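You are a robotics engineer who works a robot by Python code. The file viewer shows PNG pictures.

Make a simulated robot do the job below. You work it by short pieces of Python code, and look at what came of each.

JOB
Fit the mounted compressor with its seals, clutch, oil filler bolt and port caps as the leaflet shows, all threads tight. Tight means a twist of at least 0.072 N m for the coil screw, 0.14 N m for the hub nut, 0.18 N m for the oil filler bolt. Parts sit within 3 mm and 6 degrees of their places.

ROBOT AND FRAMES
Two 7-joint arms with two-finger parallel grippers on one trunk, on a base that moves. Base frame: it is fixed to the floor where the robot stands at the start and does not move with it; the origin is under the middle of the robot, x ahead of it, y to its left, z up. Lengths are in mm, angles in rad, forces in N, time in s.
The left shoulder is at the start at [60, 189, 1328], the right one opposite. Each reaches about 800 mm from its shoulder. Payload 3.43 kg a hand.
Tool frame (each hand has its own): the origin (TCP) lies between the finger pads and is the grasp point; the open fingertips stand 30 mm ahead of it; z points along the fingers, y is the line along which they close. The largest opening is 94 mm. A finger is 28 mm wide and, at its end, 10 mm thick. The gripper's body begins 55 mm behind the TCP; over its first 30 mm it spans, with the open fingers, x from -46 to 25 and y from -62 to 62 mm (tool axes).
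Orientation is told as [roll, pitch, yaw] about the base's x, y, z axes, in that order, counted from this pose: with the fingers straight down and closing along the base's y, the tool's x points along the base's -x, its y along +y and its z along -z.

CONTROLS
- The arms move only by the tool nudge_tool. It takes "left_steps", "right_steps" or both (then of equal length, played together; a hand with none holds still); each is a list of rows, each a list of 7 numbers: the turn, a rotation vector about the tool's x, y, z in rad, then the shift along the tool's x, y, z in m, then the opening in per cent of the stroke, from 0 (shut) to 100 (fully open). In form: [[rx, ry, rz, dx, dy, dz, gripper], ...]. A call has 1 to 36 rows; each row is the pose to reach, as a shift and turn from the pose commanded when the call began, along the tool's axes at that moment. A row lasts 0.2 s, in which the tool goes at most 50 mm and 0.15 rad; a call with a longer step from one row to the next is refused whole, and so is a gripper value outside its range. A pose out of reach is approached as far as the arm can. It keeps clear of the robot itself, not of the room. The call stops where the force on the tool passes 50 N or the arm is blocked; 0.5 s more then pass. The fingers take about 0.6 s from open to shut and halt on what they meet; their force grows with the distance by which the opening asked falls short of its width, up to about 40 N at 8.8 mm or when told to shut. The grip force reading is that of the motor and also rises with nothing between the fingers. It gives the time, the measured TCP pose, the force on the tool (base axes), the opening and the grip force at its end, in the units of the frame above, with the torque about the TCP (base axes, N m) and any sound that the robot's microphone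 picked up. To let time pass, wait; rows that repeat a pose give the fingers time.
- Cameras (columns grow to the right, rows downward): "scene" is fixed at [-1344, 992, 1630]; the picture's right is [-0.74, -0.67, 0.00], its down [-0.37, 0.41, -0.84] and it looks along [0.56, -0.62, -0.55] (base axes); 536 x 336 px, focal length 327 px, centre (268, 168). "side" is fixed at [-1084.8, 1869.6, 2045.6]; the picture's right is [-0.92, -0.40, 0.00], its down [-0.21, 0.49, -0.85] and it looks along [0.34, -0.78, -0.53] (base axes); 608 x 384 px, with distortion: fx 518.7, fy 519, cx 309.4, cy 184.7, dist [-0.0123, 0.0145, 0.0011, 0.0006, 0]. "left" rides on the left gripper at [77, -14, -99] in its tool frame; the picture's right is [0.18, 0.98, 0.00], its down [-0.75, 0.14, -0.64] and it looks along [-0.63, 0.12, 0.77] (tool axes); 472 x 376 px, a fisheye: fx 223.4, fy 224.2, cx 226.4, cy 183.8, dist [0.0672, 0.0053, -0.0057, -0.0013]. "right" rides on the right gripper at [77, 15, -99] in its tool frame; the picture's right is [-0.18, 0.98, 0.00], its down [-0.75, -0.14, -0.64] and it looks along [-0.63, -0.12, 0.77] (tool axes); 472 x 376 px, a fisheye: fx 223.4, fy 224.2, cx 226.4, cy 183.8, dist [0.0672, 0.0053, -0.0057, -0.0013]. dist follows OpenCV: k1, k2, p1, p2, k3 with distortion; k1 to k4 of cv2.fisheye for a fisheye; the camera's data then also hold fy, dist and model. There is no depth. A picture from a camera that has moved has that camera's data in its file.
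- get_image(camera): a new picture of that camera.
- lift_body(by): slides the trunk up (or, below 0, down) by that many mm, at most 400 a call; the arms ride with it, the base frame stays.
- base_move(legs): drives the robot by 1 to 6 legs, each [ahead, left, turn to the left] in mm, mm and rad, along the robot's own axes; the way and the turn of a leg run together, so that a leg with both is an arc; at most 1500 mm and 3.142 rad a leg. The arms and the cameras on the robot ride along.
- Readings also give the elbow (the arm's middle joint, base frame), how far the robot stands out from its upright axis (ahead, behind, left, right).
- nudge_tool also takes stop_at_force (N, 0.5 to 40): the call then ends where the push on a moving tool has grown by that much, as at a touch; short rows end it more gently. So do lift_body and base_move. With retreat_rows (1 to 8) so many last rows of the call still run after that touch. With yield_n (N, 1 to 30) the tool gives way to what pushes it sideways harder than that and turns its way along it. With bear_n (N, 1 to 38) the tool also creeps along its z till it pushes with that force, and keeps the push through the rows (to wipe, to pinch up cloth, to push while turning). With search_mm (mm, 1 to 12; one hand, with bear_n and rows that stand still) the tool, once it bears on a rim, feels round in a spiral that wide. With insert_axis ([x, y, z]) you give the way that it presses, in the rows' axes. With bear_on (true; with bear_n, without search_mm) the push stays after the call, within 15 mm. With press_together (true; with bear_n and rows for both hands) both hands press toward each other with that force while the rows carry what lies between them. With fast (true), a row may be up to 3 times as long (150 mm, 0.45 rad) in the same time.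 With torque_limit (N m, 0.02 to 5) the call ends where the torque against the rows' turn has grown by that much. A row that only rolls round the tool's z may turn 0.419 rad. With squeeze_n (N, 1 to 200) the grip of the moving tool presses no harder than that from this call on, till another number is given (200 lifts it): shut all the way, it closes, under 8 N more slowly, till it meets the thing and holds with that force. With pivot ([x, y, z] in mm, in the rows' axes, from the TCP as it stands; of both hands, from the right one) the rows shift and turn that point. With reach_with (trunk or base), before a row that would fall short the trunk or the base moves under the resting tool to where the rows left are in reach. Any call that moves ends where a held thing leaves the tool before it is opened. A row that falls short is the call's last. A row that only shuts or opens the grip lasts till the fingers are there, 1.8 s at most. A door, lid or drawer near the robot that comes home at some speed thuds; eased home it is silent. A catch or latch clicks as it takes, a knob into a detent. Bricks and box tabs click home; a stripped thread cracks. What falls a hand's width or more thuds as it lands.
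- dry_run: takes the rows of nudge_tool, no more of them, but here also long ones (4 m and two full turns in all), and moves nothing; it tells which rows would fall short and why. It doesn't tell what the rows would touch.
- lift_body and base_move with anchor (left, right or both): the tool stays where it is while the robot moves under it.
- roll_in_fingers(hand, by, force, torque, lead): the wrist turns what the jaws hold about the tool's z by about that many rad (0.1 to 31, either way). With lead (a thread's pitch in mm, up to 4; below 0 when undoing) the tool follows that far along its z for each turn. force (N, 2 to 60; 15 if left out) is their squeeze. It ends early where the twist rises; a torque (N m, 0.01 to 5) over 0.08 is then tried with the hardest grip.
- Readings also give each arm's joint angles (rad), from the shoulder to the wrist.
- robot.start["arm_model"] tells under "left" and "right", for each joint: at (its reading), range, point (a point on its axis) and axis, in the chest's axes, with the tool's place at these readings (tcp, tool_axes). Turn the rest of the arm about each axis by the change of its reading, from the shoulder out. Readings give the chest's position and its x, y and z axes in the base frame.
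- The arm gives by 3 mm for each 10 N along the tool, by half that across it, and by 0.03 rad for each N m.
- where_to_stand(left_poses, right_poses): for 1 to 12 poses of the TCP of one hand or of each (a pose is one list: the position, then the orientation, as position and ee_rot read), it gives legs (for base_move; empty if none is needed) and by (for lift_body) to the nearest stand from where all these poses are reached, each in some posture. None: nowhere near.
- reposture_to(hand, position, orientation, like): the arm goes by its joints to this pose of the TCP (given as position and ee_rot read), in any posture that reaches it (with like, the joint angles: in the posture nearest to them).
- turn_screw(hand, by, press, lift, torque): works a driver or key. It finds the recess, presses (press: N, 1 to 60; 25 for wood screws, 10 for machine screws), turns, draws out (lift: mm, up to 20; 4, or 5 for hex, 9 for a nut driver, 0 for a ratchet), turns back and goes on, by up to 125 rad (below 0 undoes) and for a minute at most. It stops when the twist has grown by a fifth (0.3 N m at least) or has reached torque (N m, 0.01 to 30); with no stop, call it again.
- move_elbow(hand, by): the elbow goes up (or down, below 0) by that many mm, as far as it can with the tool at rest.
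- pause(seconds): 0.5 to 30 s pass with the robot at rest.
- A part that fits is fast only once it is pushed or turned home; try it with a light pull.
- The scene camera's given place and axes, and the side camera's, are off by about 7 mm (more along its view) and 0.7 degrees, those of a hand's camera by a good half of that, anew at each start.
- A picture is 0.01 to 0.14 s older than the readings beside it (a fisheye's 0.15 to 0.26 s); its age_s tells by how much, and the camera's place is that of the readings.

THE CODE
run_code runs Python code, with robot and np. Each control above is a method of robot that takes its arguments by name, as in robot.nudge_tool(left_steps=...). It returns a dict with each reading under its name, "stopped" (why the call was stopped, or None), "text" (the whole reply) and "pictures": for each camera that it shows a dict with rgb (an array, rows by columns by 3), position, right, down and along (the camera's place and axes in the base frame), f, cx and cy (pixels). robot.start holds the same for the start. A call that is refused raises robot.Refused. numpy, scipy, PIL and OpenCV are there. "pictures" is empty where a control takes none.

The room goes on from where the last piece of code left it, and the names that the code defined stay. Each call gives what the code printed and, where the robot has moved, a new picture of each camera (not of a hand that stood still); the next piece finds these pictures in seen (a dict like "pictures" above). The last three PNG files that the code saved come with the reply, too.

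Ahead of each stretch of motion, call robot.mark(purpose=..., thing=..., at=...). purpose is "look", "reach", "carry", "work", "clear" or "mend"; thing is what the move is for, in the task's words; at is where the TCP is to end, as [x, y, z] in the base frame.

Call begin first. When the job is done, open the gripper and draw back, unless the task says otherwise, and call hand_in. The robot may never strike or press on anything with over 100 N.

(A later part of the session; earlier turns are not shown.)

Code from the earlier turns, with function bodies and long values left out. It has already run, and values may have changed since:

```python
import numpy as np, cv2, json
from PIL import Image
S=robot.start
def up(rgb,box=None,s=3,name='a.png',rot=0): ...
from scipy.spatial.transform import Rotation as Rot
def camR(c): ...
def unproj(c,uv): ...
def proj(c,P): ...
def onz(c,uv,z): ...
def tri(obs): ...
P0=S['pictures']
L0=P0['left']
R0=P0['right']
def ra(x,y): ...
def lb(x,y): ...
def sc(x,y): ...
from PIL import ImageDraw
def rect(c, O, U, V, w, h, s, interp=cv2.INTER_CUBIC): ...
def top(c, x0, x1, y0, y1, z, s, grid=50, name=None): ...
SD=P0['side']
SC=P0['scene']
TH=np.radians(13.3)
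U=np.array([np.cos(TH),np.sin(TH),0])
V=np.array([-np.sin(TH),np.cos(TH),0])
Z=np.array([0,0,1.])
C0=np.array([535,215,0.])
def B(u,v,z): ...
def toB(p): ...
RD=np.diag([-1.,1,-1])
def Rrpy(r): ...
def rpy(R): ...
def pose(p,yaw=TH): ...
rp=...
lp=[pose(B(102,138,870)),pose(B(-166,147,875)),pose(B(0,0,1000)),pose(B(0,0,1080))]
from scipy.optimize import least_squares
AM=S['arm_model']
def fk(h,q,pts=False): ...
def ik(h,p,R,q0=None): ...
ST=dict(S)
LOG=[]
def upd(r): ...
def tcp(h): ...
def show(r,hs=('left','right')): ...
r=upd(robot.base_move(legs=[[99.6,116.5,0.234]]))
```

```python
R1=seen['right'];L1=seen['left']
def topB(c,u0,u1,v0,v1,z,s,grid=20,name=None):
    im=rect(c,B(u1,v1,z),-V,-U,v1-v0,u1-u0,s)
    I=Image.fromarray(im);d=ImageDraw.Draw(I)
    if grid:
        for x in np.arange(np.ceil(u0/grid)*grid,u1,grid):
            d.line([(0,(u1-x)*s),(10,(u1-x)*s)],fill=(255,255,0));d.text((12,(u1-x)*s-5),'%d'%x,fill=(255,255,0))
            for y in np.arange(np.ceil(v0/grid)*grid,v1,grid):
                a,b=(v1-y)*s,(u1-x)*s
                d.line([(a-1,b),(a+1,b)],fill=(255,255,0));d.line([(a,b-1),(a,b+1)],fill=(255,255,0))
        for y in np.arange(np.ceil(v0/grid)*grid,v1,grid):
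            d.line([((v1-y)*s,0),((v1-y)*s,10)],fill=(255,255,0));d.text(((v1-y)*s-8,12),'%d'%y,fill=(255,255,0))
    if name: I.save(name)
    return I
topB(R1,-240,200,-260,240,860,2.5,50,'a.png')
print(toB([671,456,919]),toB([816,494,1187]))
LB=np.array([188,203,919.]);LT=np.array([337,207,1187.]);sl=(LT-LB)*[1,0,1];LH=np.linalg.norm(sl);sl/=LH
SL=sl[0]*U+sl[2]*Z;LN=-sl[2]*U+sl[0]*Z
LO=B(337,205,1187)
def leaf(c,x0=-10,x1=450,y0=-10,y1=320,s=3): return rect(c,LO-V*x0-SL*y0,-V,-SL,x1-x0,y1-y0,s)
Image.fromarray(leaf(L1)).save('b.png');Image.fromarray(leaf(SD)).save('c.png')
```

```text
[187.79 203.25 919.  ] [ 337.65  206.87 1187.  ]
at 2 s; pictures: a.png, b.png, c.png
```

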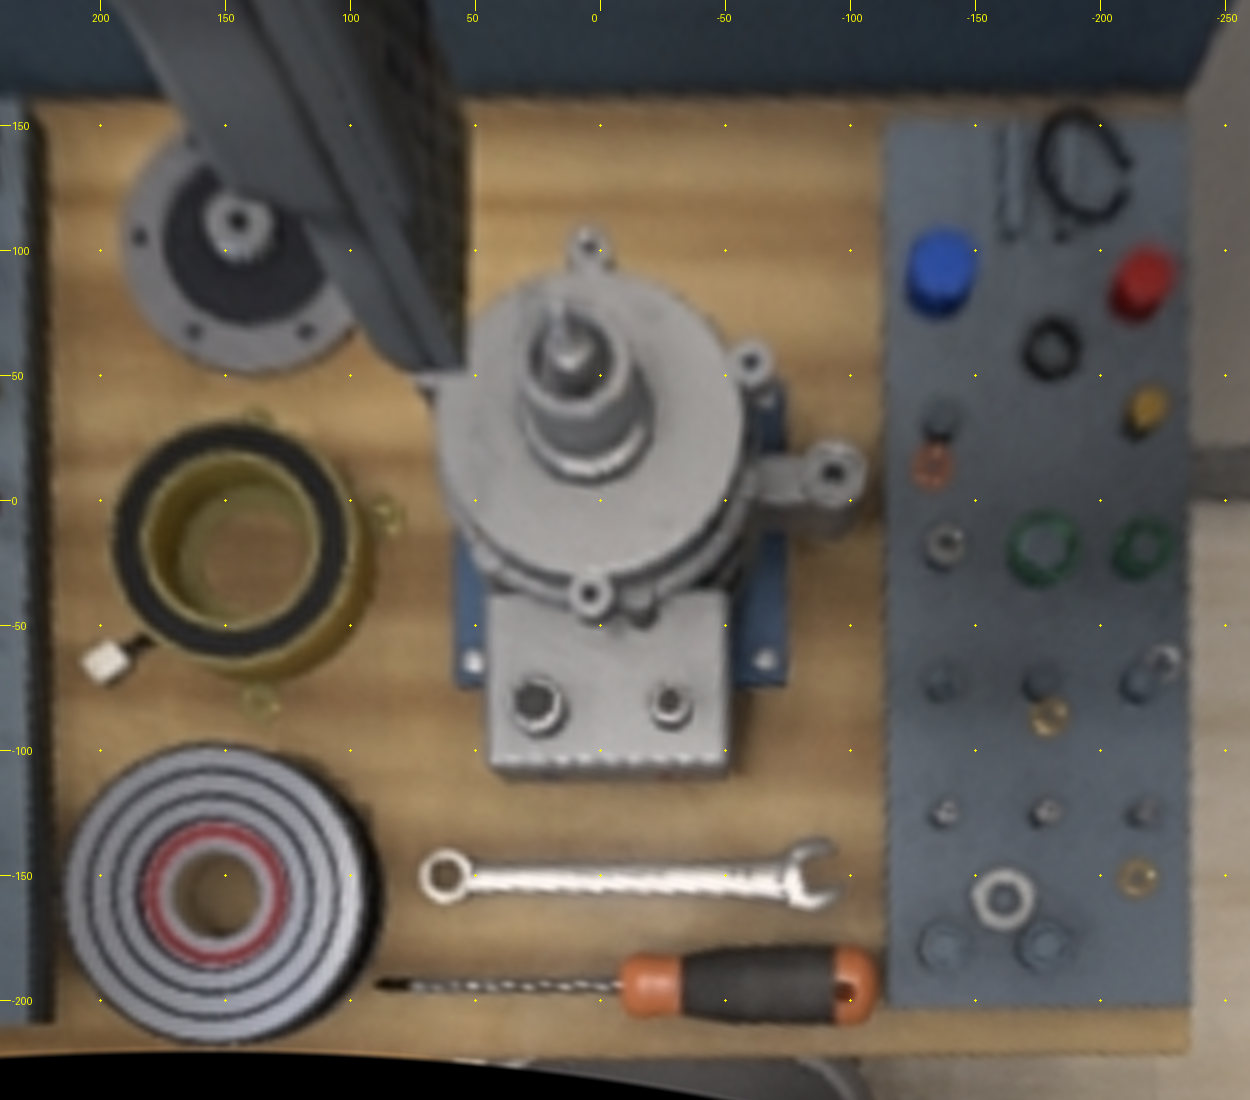

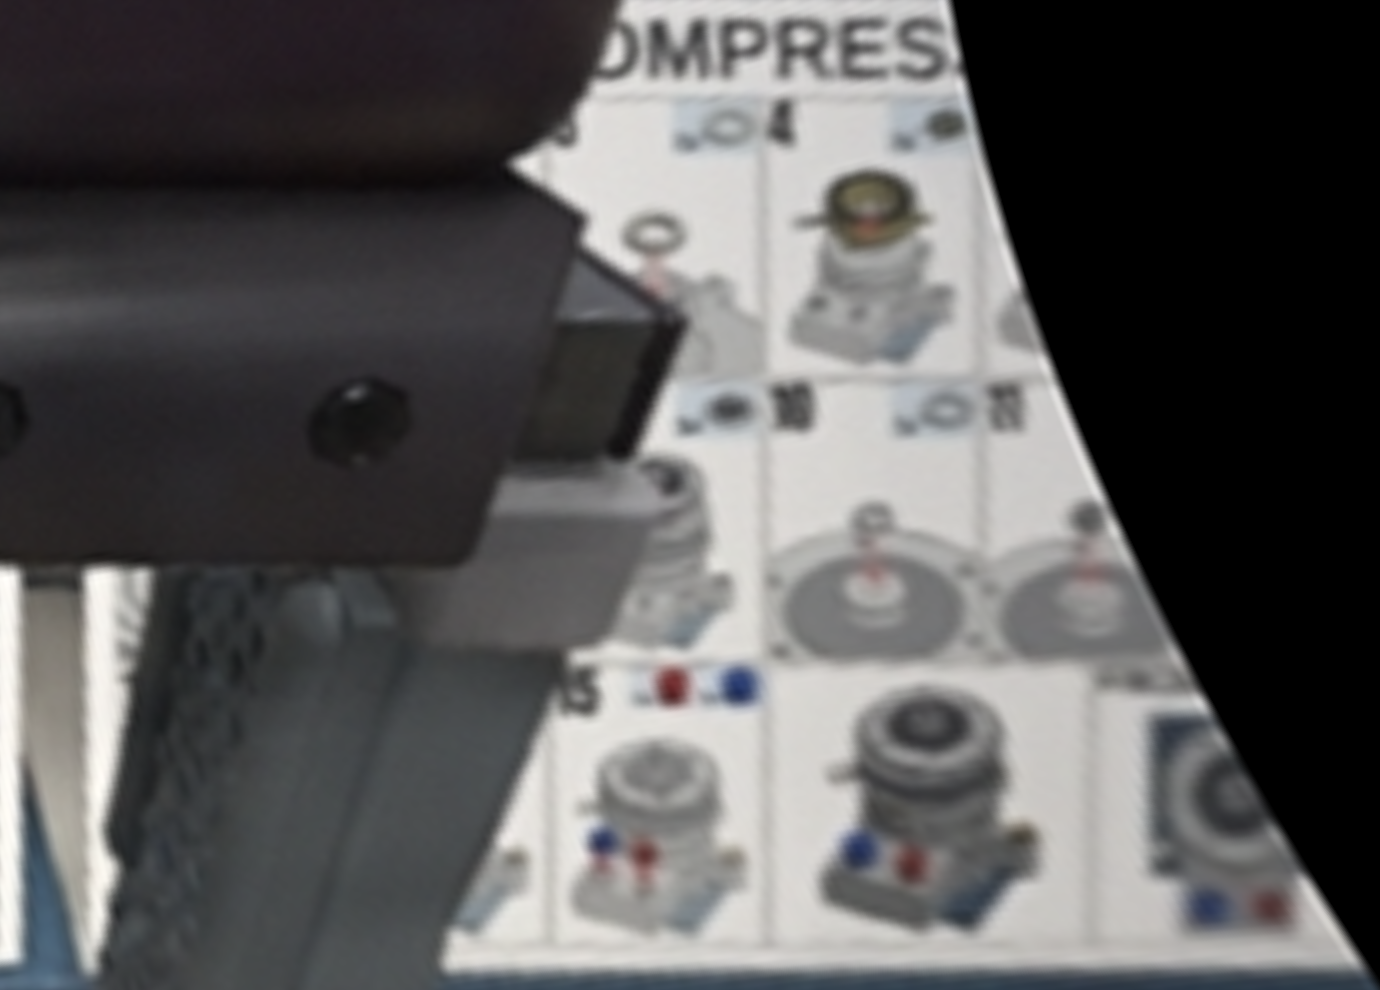

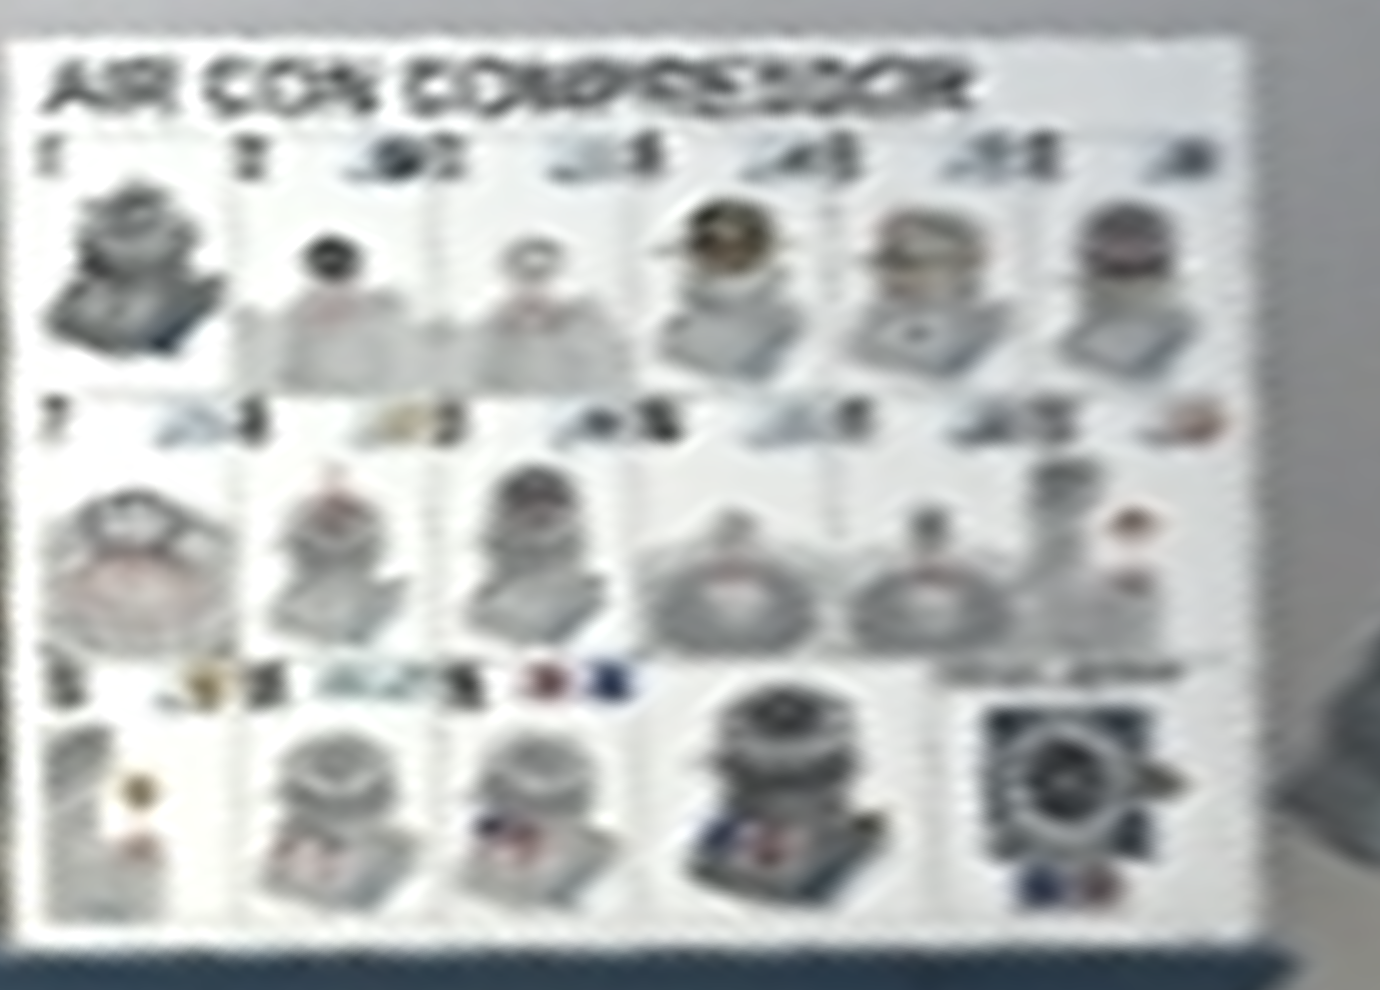

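```python
for h,cs,rs in(('left',(L0,L1),(S,ST)),('right',(R0,R1),(S,ST))):
    for c,rr in zip(cs,rs):
        p=np.array(rr[h+'_position']);R=Rrpy(rr[h+'_ee_rot'])
        print(h,R.T@(c['position']-p),np.round(R.T@camR(c),4).T.tolist())
        a,b=fk(h,rr[h+'_joint angles']);CA=np.array(rr['chest axes']).T
        print('   fk',CA@a+rr['chest position'],p)
from scipy.spatial.transform import Slerp
from scipy.interpolate import CubicSpline,PchipInterpolator
CMD={h:list(tcp(h)) for h in('left','right')};GR={'left':100.,'right':100.}
def Rt(yaw=0,pitch=0,roll=0):
    # bench-relative: yaw about z; pitch>0 points the fingers forward (after the yaw); roll>0 points them left. degrees
    return (Rot.from_euler('z',TH+np.radians(yaw))*Rot.from_euler('y',-np.radians(pitch))*Rot.from_euler('x',np.radians(roll))).as_matrix()@RD
def pct(w): return float(np.clip(w/94*100,0,100))
def path(h,wps,n=None,vmax=42,wmax=0.13,ease=True):
    # wps: list of (p,R,grip%) ; smooth path through them
    p0,R0_=CMD[h];P=[p0];RR=[R0_];G=[GR[h]]
    for w in wps:
        P.append(np.array(w[0],float));RR.append(RR[-1] if len(w)<2 or w[1] is None else w[1]);G.append(G[-1] if len(w)<3 or w[2] is None else w[2])
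    P=np.array(P);rr=Rot.from_matrix(np.array(RR))
    seg=np.array([max(np.linalg.norm(P[i+1]-P[i])/vmax,(rr[i].inv()*rr[i+1]).magnitude()/wmax,1e-3) for i in range(len(P)-1)])
    s=np.r_[0,np.cumsum(seg)];fp=PchipInterpolator(s,P) if len(P)>2 else (lambda t:P[0]+np.outer(t/s[-1],P[1]-P[0]));sp=Slerp(s,rr)
    def gen(n):
        w=np.ones(n)
        if ease and n>=4: w[0]=.55;w[-1]=.4;w[-2]=.8
        t=np.clip(np.cumsum(w)/w.sum()*s[-1],0,s[-1])
        return fp(t),sp(t),np.interp(t,s,G)
    m=n or max(1,int(np.ceil(s[-1])))
    while True:
        pp,rq,g=gen(m)
        dp=np.linalg.norm(np.diff(np.vstack([p0,pp]),axis=0),axis=1).max()
        al=Rot.concatenate([rr[0],rq]);dr=(al[:-1].inv()*al[1:]).magnitude().max()
        if n or (dp<=min(49,vmax*1.17) and dr<=min(.148,wmax*1.14) if wmax<.15 else dp<=49 and dr<=.41): break
        m+=1
    rows=[list(map(float,np.r_[(rr[0].inv()*rq[i]).as_rotvec(),R0_.T@(pp[i]-p0)/1000,g[i]])) for i in range(m)]
    return rows,P[-1],RR[-1],G[-1]
def plan(left=None,right=None,n=None,**k):
    W={h:w for h,w in(('left',left),('right',right)) if w}
    n=n or max(len(path(h,w,**k)[0]) for h,w in W.items())
    return {h:path(h,w,n=n,**k) for h,w in W.items()}
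def dry(left=None,right=None,**k):
    pl=plan(left,right,**k);r=robot.dry_run(**{h+'_steps':v[0] for h,v in pl.items()});print(len(list(pl.values())[0][0]),'rows;',r['text'])
def go(left=None,right=None,n=None,vmax=42,wmax=.13,ease=True,hold=0,quiet=False,**kw):
    pl=plan(left,right,n=n,vmax=vmax,wmax=wmax,ease=ease)
    r=upd(robot.nudge_tool(**{h+'_steps':v[0]+[v[0][-1]]*hold for h,v in pl.items()},**kw))
    for h,v in pl.items():
        GR[h]=v[3];p,R=tcp(h)
        if r['stopped'] or kw.get('bear_n') or kw.get('yield_n') or np.linalg.norm(p-v[1])>6: CMD[h]=[p,R]
        else: CMD[h]=[v[1],v[2]]
        if not quiet and not r['stopped']: print(h,'meas-target',toB(p)-toB(v[1]))
    if not quiet: show(r,pl.keys())
    LOG.append(r)
    return r
CT={'left':np.array([77,-14,-99.]),'right':np.array([77,15,-99.])}
def camat(h,p,R):
    c0={'left':L0,'right':R0}[h];Rc=Rrpy(S[h+'_ee_rot']).T@camR(c0);c=dict(c0);M=R@Rc
    c.update(position=p+R@CT[h],right=M[:,0],down=M[:,1],along=M[:,2]);return c
def LP(x,y): return LO-V*x-SL*y
for pit in (35,45,55):
    Rl=Rt(0,pit);cp=LP(215,125)+LN*205;pl_=cp-Rl@CT['left'];c=camat('left',pl_,Rl)
    print(pit,toB(pl_),'tip clearance',(pl_+Rl[:,2]*30-LO)@LN,np.round(proj(c,[LP(x,y) for y in(25,120,210,300) for x in(70,215,430)])).tolist())
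```

```text
left [ 78.4  -14.3  -98.74] [[0.1843, 0.9829, 0.0007], [-0.7522, 0.1414, -0.6436], [-0.6326, 0.1181, 0.7654]]
   fk [ 431.84  303.42 1191.8 ] [ 433.9  303.3 1192.6]
left [ 78.73 -14.39 -99.04] [[0.1851, 0.9828, 0.0013], [-0.753, 0.1427, -0.6424], [-0.6315, 0.118, 0.7663]]
   fk [ 437.68  518.48 1193.53] [ 440.1  520.3 1191.3]
right [ 75.9   14.3  -97.95] [[-0.1842, 0.9829, -0.0022], [-0.7533, -0.1426, -0.6421], [-0.6314, -0.1166, 0.7666]]
   fk [ 337.44  -90.31 1226.47] [ 337.9  -90.  1226.9]
right [ 77.3   13.59 -99.25] [[-0.1842, 0.9829, 0.0012], [-0.7537, -0.1404, -0.6421], [-0.6309, -0.1193, 0.7667]]
   fk [ 432.73  113.41 1228.06] [ 434.7  114.8 1226.5]
35 [ 216.95    4.   1140.43] tip clearance 55.31718231414764 [[322.0, 241.0], [194.0, 228.0], [16.0, 196.0], [346.0, 159.0], [207.0, 132.0], [14.0, 112.0], [361.0, 76.0], [224.0, 36.0], [26.0, 30.0], [368.0, 3.0], [239.0, -42.0], [48.0, -40.0]]
45 [ 221.54    4.   1161.81] tip clearance 59.822117454376844 [[326.0, 206.0], [199.0, 189.0], [22.0, 162.0], [354.0, 126.0], [214.0, 93.0], [16.0, 79.0], [375.0, 41.0], [232.0, -6.0], [23.0, -5.0], [386.0, -34.0], [250.0, -87.0], [45.0, -77.0]]
55 [ 222.35    4.   1183.65] tip clearance 68.73820909220154 [[331.0, 172.0], [205.0, 150.0], [26.0, 129.0], [365.0, 92.0], [221.0, 52.0], [15.0, 45.0], [392.0, 7.0], [241.0, -51.0], [20.0, -40.0], [407.0, -68.0], [261.0, -131.0], [40.0, -111.0]]
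at 2 s; pictures: none, as the robot has not moved
```

```python
for h,c in(('left',L1),('right',R1)):
    R=CMD[h][1];CMD[h][0]=(CMD[h][0]+c['position']-R@CT[h])/2
Rl=Rt(0,38)
pL=LP(105,135)+LN*195-Rl@CT['left'];pR=LP(320,135)+LN*195-Rl@CT['right']
print(toB(pL),toB(pR),(pL+Rl[:,2]*30-LO)@LN)
dry(left=[(pL,Rl)],right=[(pR,Rl)])
```

```text
[ 222.6   114.   1133.16] [ 222.6  -130.   1133.16] 46.19469512475543
9 rows; every row is in reach
at 2 s; pictures: scene, side
```

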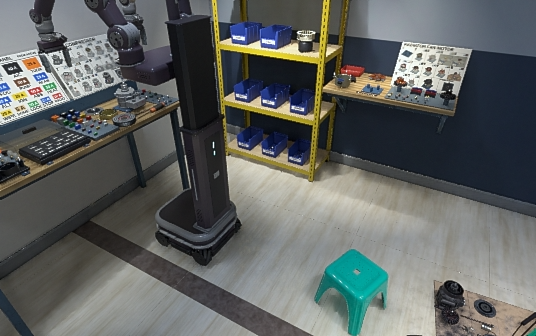

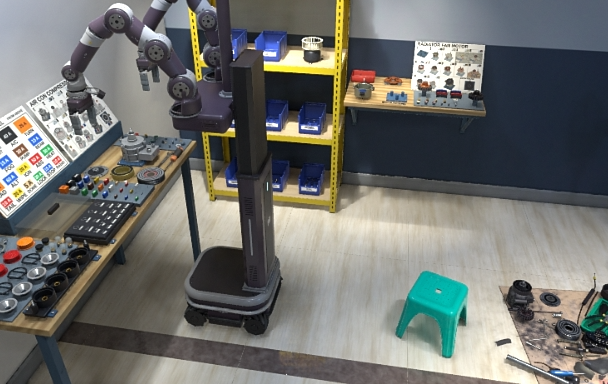

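```python
robot.mark(purpose='look',thing='leaflet',at=pL.tolist())
r=go(left=[(pL,Rl)],right=[(pR,Rl)])
def snap(h,n=1):
    cs=[robot.get_image(camera=h)['pictures'][h] for i in range(n)]
    c=dict(cs[-1]);c['rgb']=np.clip(np.mean([x['rgb'] for x in cs],0)+.5,0,255).astype(np.uint8)
    if h in CMD: c['cmd']=(CMD[h][0].copy(),CMD[h][1].copy());c['h']=h;c['all']=[x['position'] for x in cs]
    return c
L2=snap('left',4);R2=snap('right',4)
for c in(L2,R2): print(c['all'],c['cmd'][1].T@(c['position']-c['cmd'][0]))
Image.fromarray(leaf(L2,-10,240,10,320,4.5)).save('a.png');Image.fromarray(leaf(R2,195,445,10,320,4.5)).save('b.png')
```

```text
left meas-target [-1.06  0.3   2.54]
right meas-target [ 0.18 -1.68 -2.36]
t 4.9 stopped: None
left B [ 221.54  114.3  1135.7 ] rpy [0.001, -0.663, 0.233] F [0.0, 0.5, -0.6] T [0.0, 0.04, -0.01] w 94.2 gf 0.1
right B [ 222.78 -131.68 1130.8 ] rpy [-0.001, -0.661, 0.235] F [0.7, -0.3, -0.3] T [0.0, 0.03, 0.01] w 93.9 gf 0.1
[array([ 610.3,  334.4, 1165.2]), array([ 610.3,  334.4, 1165.2]), array([ 610.3,  334.4, 1165.2]), array([ 610.3,  334.4, 1165.2])] [  76.29  -15.13 -100.27]
[array([ 660.1,  122.3, 1162.4]), array([ 660.1,  122.3, 1162.4]), array([ 660.1,  122.3, 1162.4]), array([ 660.1,  122.3, 1162.4])] [ 78.27  11.01 -98.26]
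at 5 s; pictures: scene, right, left, side, a.png, b.png
```

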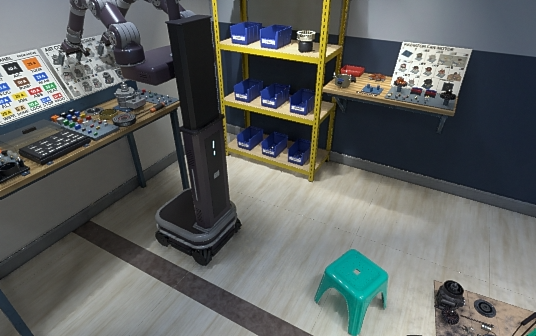

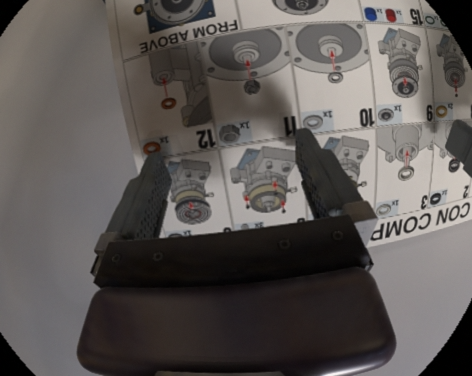

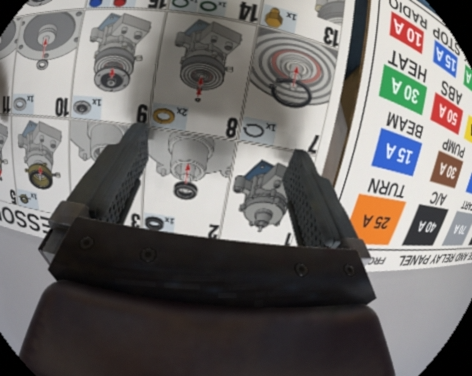

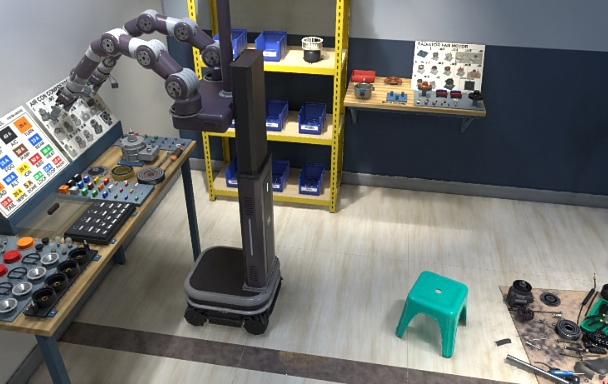

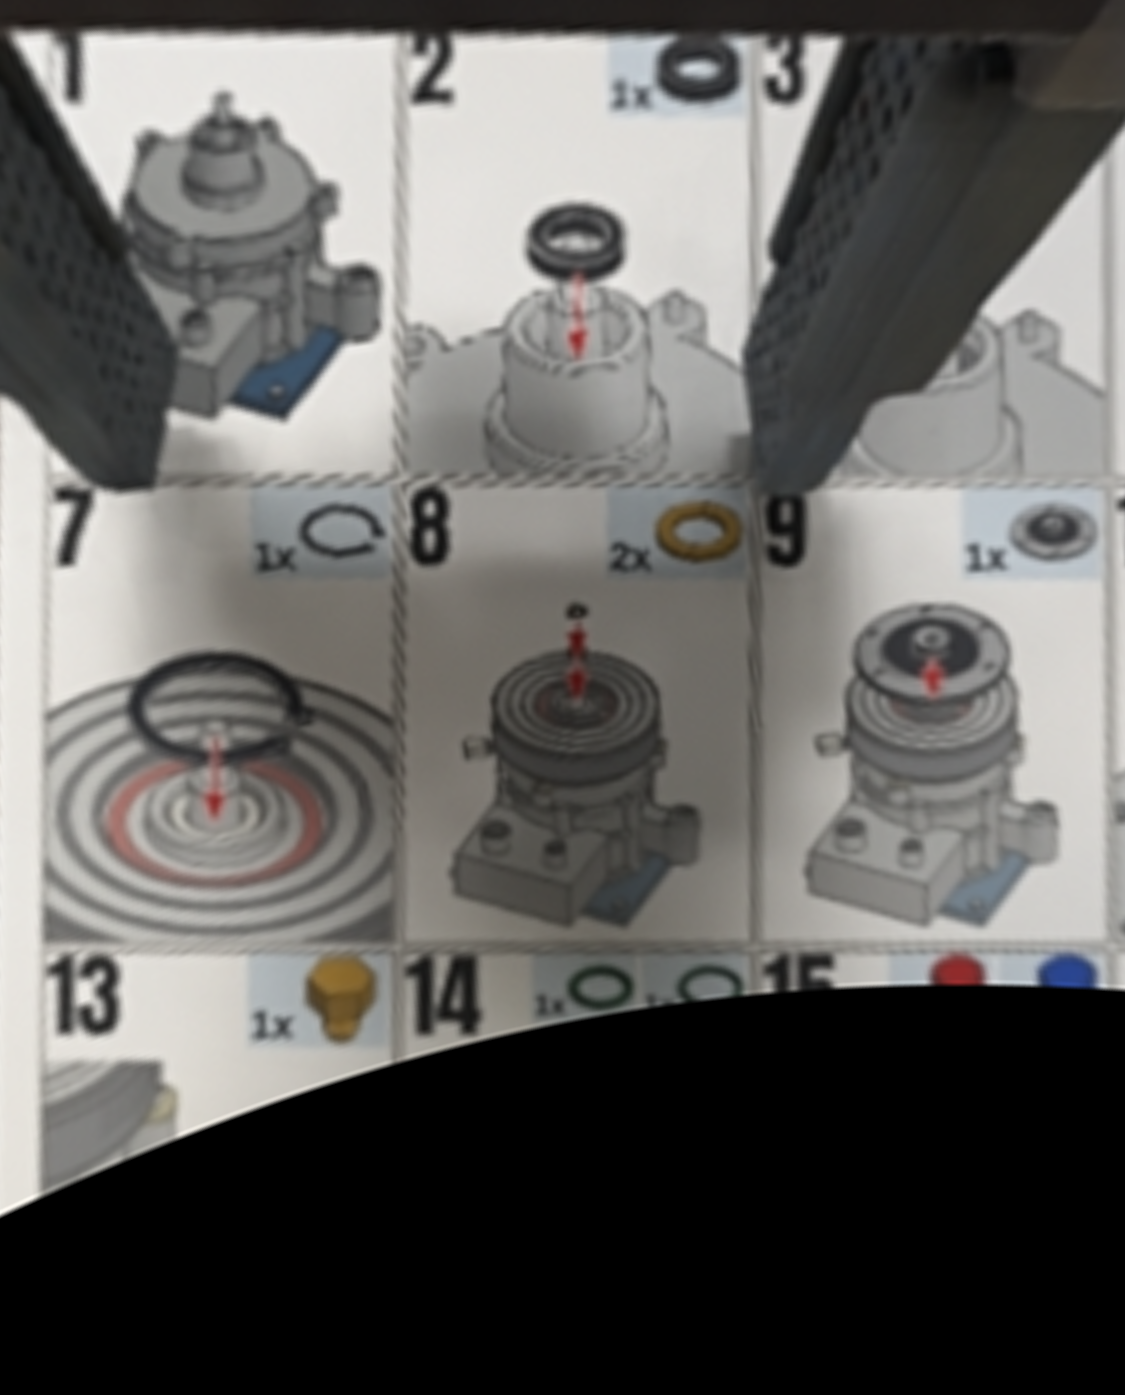

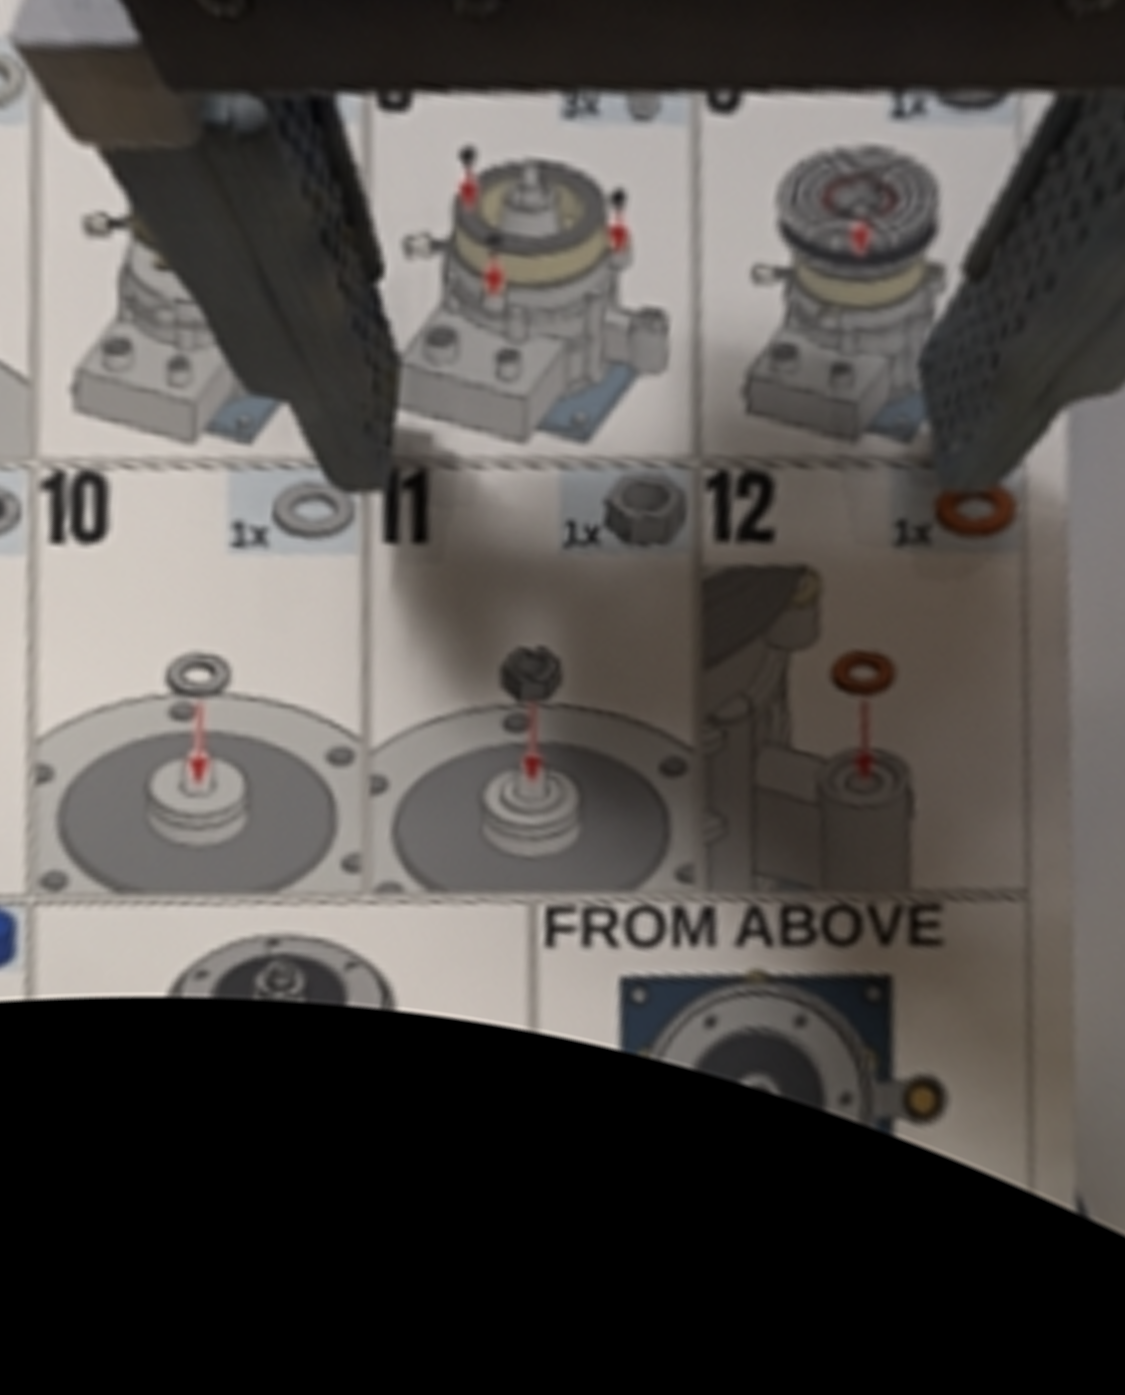

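```python
Image.fromarray(np.hstack([leaf(R2,130,210,15,125,6),leaf(L2,210,360,15,125,6)])).save('a.png')
Image.fromarray(leaf(R1,130,440,205,320,4)).save('b.png')
Image.fromarray(leaf(L0,0,300,205,320,4)).save('c.png')
```

```text
at 5 s; pictures: a.png, b.png, c.png
```

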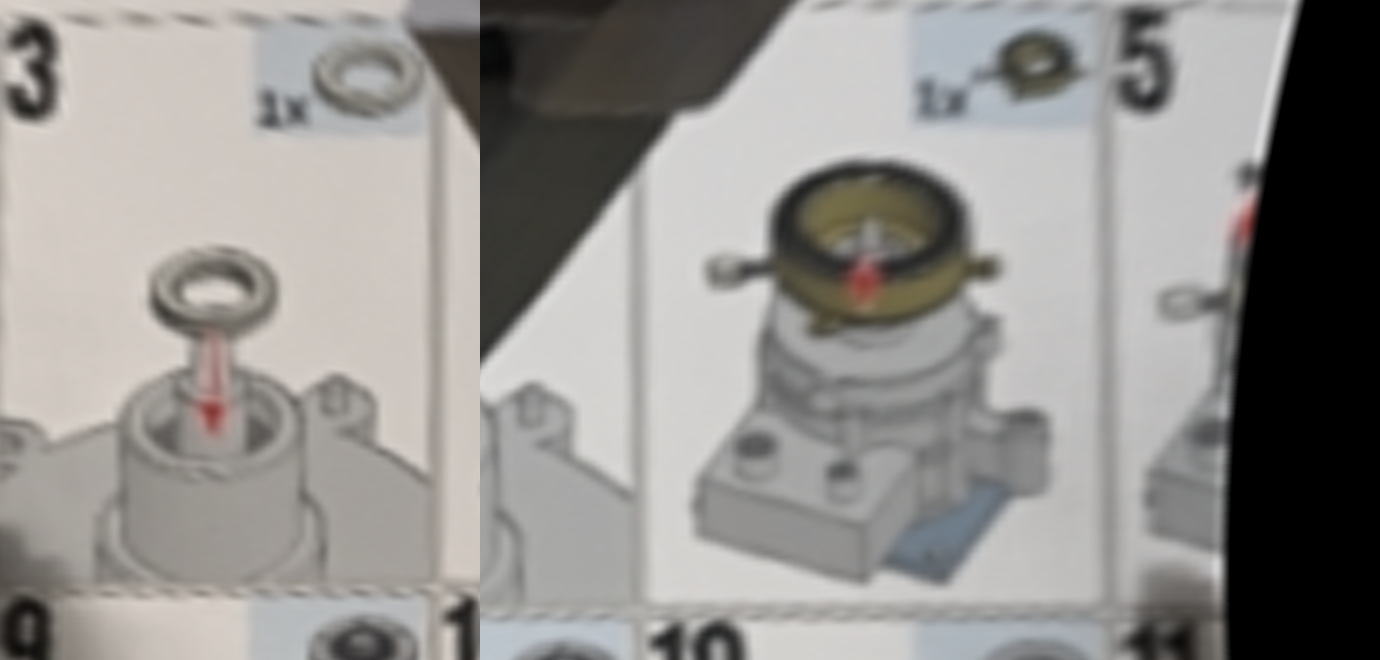

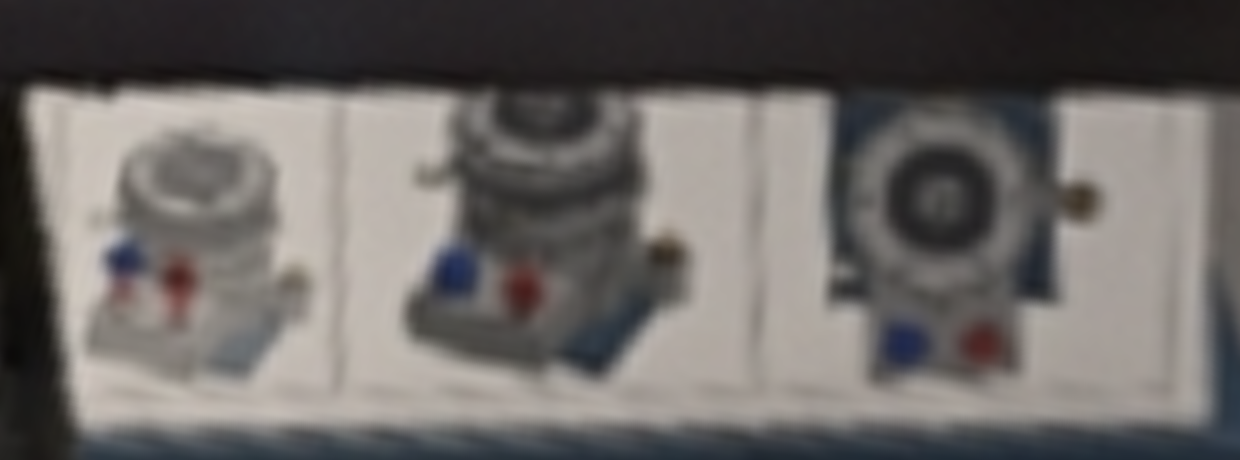

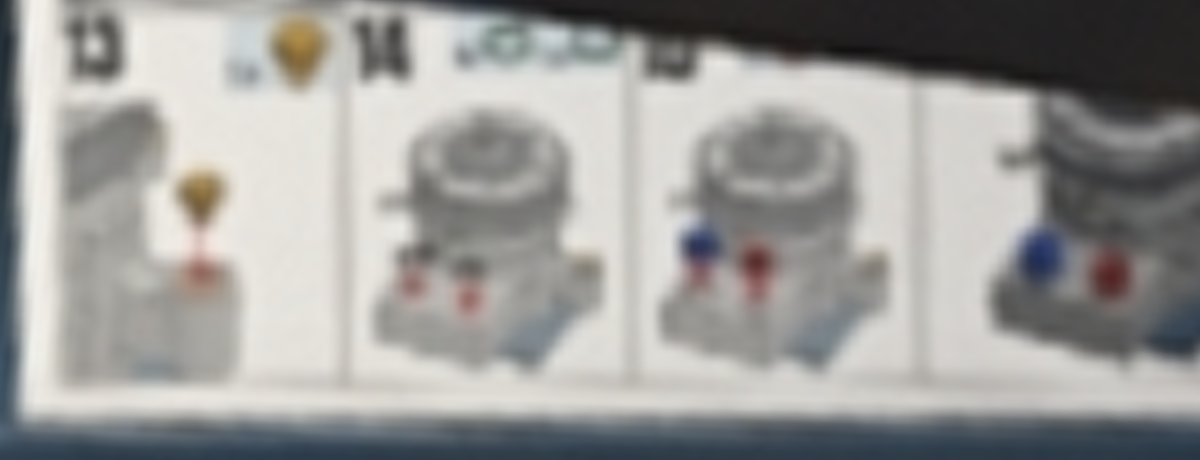

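```python
RV=Rt(0)
robot.mark(purpose='look',thing='parts tray and clutch parts',at=B(-100,-180,985).tolist())
r=go(left=[(B(60,140,1110),Rt(0,20)),(B(-100,160,1010),RV)],right=[(B(60,-170,1090),Rt(0,20)),(B(-100,-180,985),RV)])
L3=snap('left',4);R3=snap('right',4)
for c in(L3,R3): print(c['cmd'][1].T@(c['position']-c['cmd'][0]))
topB(R3,-215,-20,-250,-100,860,6,20,'a.png');topB(R3,-40,170,-250,-100,860,6,20,'b.png');topB(L3,-230,170,-60,240,860,3,20,'c.png')
```

```text
left meas-target [-1.71  1.33  3.7 ]
right meas-target [-1.77 -1.87  1.7 ]
t 7.9 stopped: None
left B [-101.71  161.33 1013.7 ] rpy [-0.001, -0.001, 0.232] F [-0.6, 0.4, -0.2] T [0.0, 0.0, -0.01] w 94.2 gf 0.1
right B [-101.77 -181.87  986.7 ] rpy [-0.002, -0.003, 0.237] F [0.1, -0.3, 0.0] T [-0.01, 0.0, 0.05] w 93.9 gf 0.1
[  78.21  -14.09 -102.9 ]
[ 78.41  12.96 -99.  ]
at 8 s; pictures: scene, right, left, side, a.png, b.png, c.png
```

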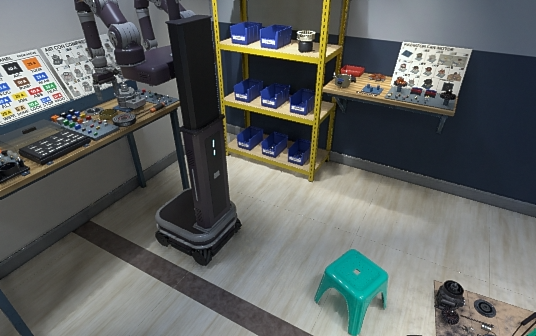

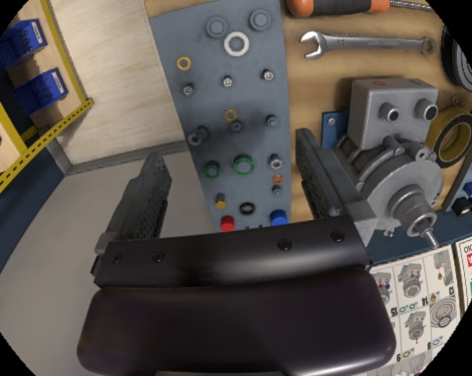

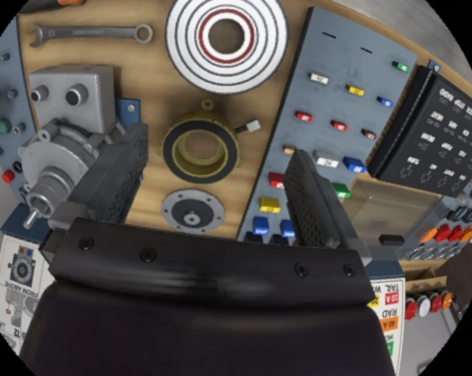

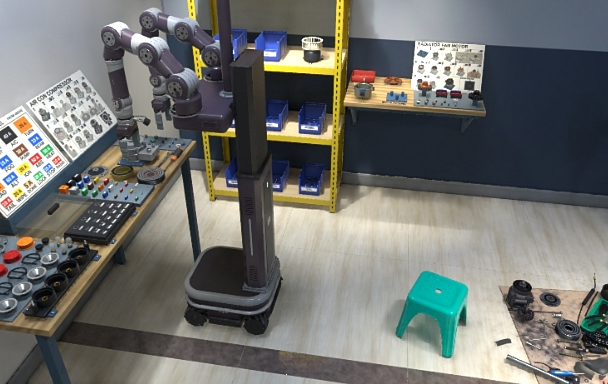

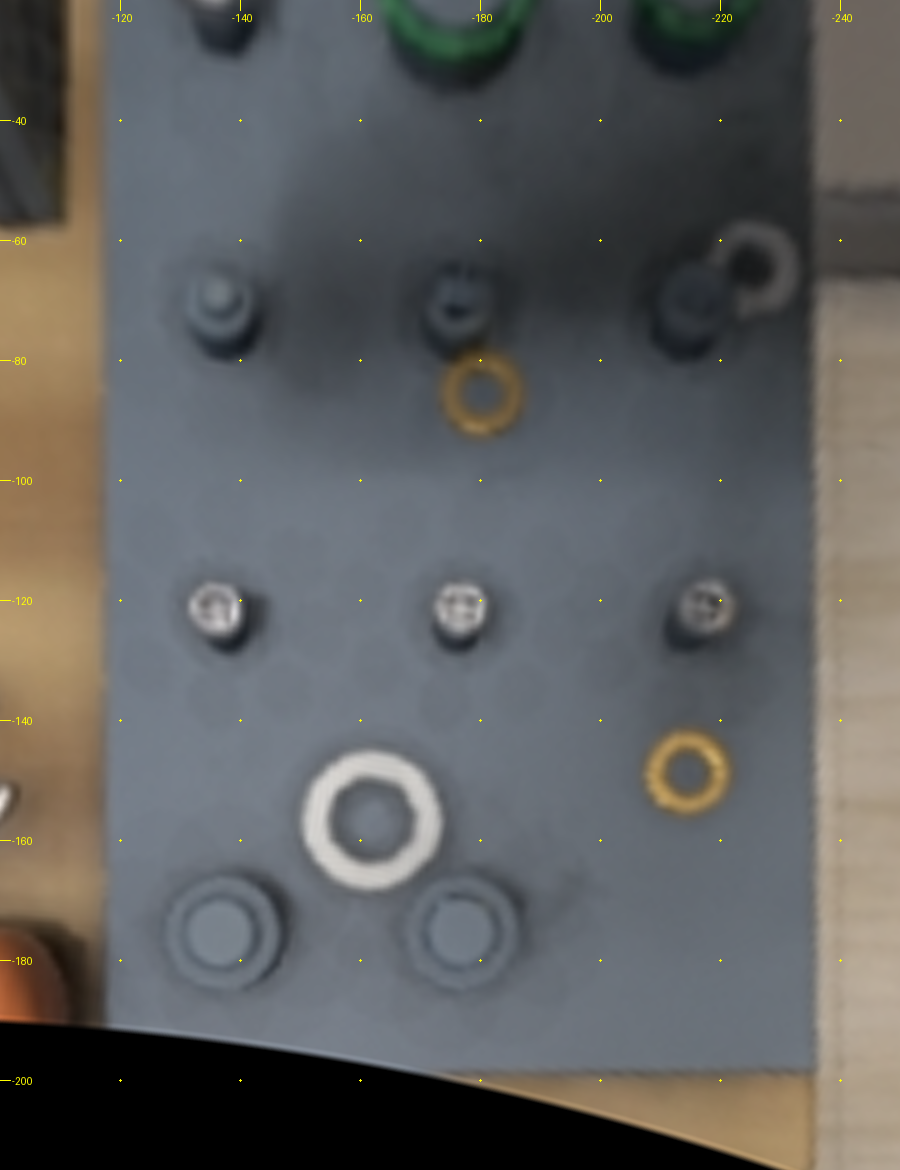

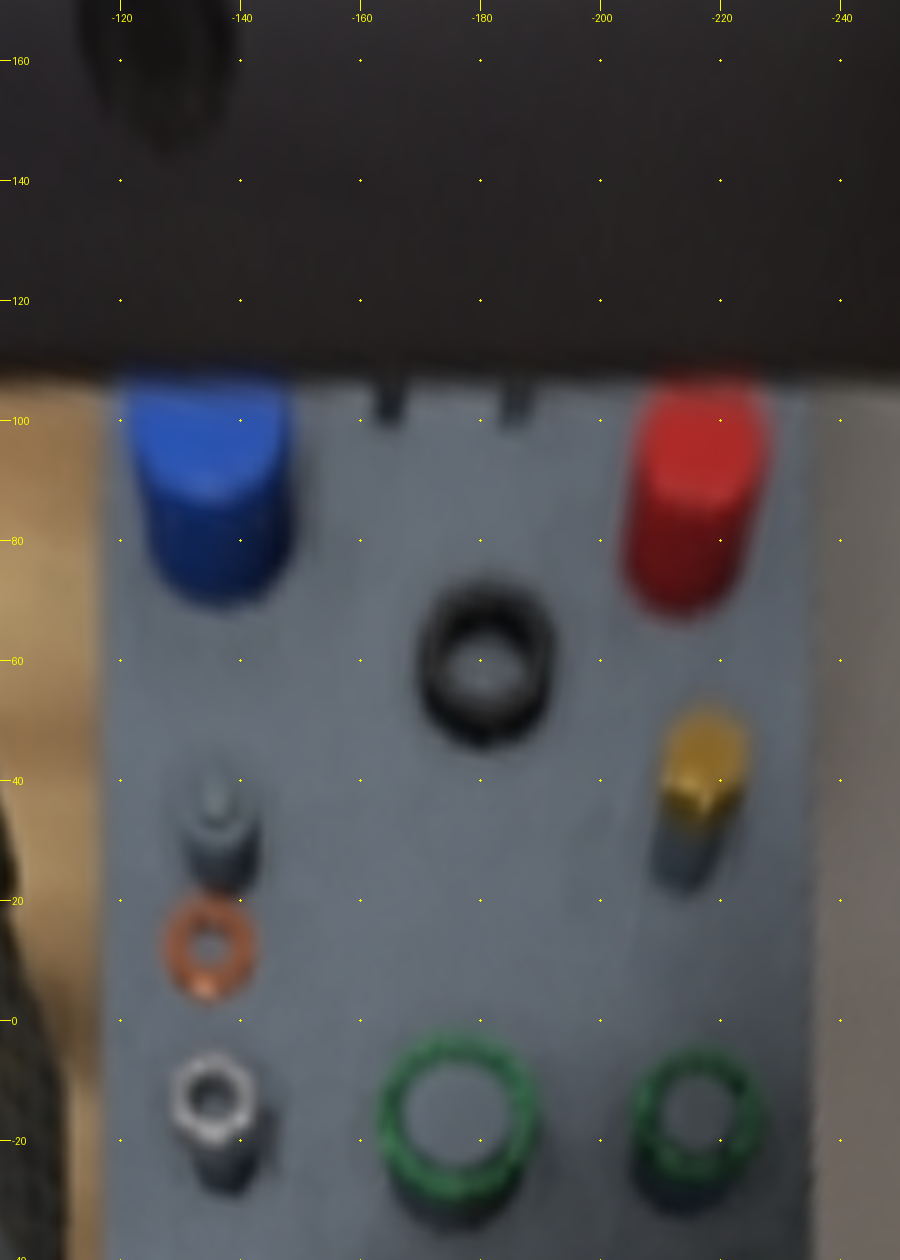

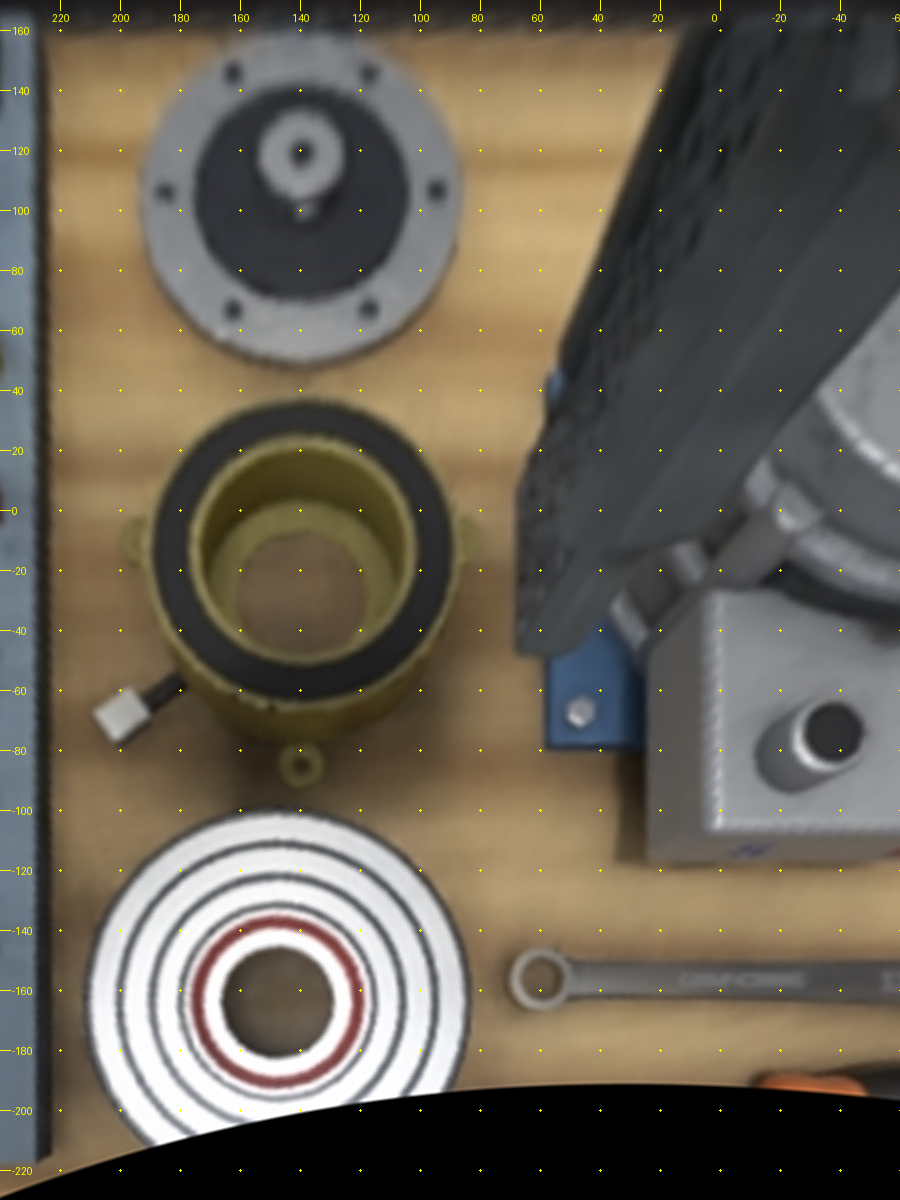

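```python
def zoom(c,box,s=8,pts=None,gam=1.,step=10,name=None,lines=None):
    x0,y0,x1,y1=[int(round(b)) for b in box]
    M=np.array([[s,0,-x0*s],[0,s,-y0*s]],float)
    im=cv2.warpAffine(c['rgb'],M,((x1-x0)*s,(y1-y0)*s),flags=cv2.INTER_CUBIC)
    if gam!=1: im=(255*(im/255.)**gam).astype(np.uint8)
    I=Image.fromarray(im);d=ImageDraw.Draw(I)
    if step:
        for x in range(-(-x0//step)*step,x1,step):
            d.line([((x-x0)*s,0),((x-x0)*s,8)],fill=(255,255,0));d.text(((x-x0)*s-8,9),str(x),fill=(255,255,0))
        for y in range(-(-y0//step)*step,y1,step):
            d.line([(0,(y-y0)*s),(8,(y-y0)*s)],fill=(255,255,0));d.text((10,(y-y0)*s-5),str(y),fill=(255,255,0))
    if pts is not None:
        for u,v in np.atleast_2d(pts):
            a,b=(u-x0)*s,(v-y0)*s;d.ellipse([a-1.2,b-1.2,a+1.2,b+1.2],fill=(255,0,0))
    for i,l in enumerate(lines or []):
        d.line([((u-x0)*s,(v-y0)*s) for u,v in l],fill=[(255,0,0),(0,255,0),(0,200,255),(255,0,255)][i%4])
    if name: I.save(name)
    return I
def toolcam(h): return camat(h,np.zeros(3),np.eye(3))
def fpts(h,w): return proj(toolcam(h),[[x,s*(w/2),z] for s in(-1,1) for x in(-14,0,14) for z in(30,15,0,-15,-30)])
zoom(R2,(80,115,390,270),4,fpts('right',94),.6,name='a.png')
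zoom(L2,(50,110,380,270),4,fpts('left',94),.6,name='b.png')
c=robot.get_image(camera='side')['pictures']['side'];zoom(c,(95,85,185,185),12,gam=.8,name='c.png')
```

```text
at 8 s; pictures: a.png, b.png, c.png
```

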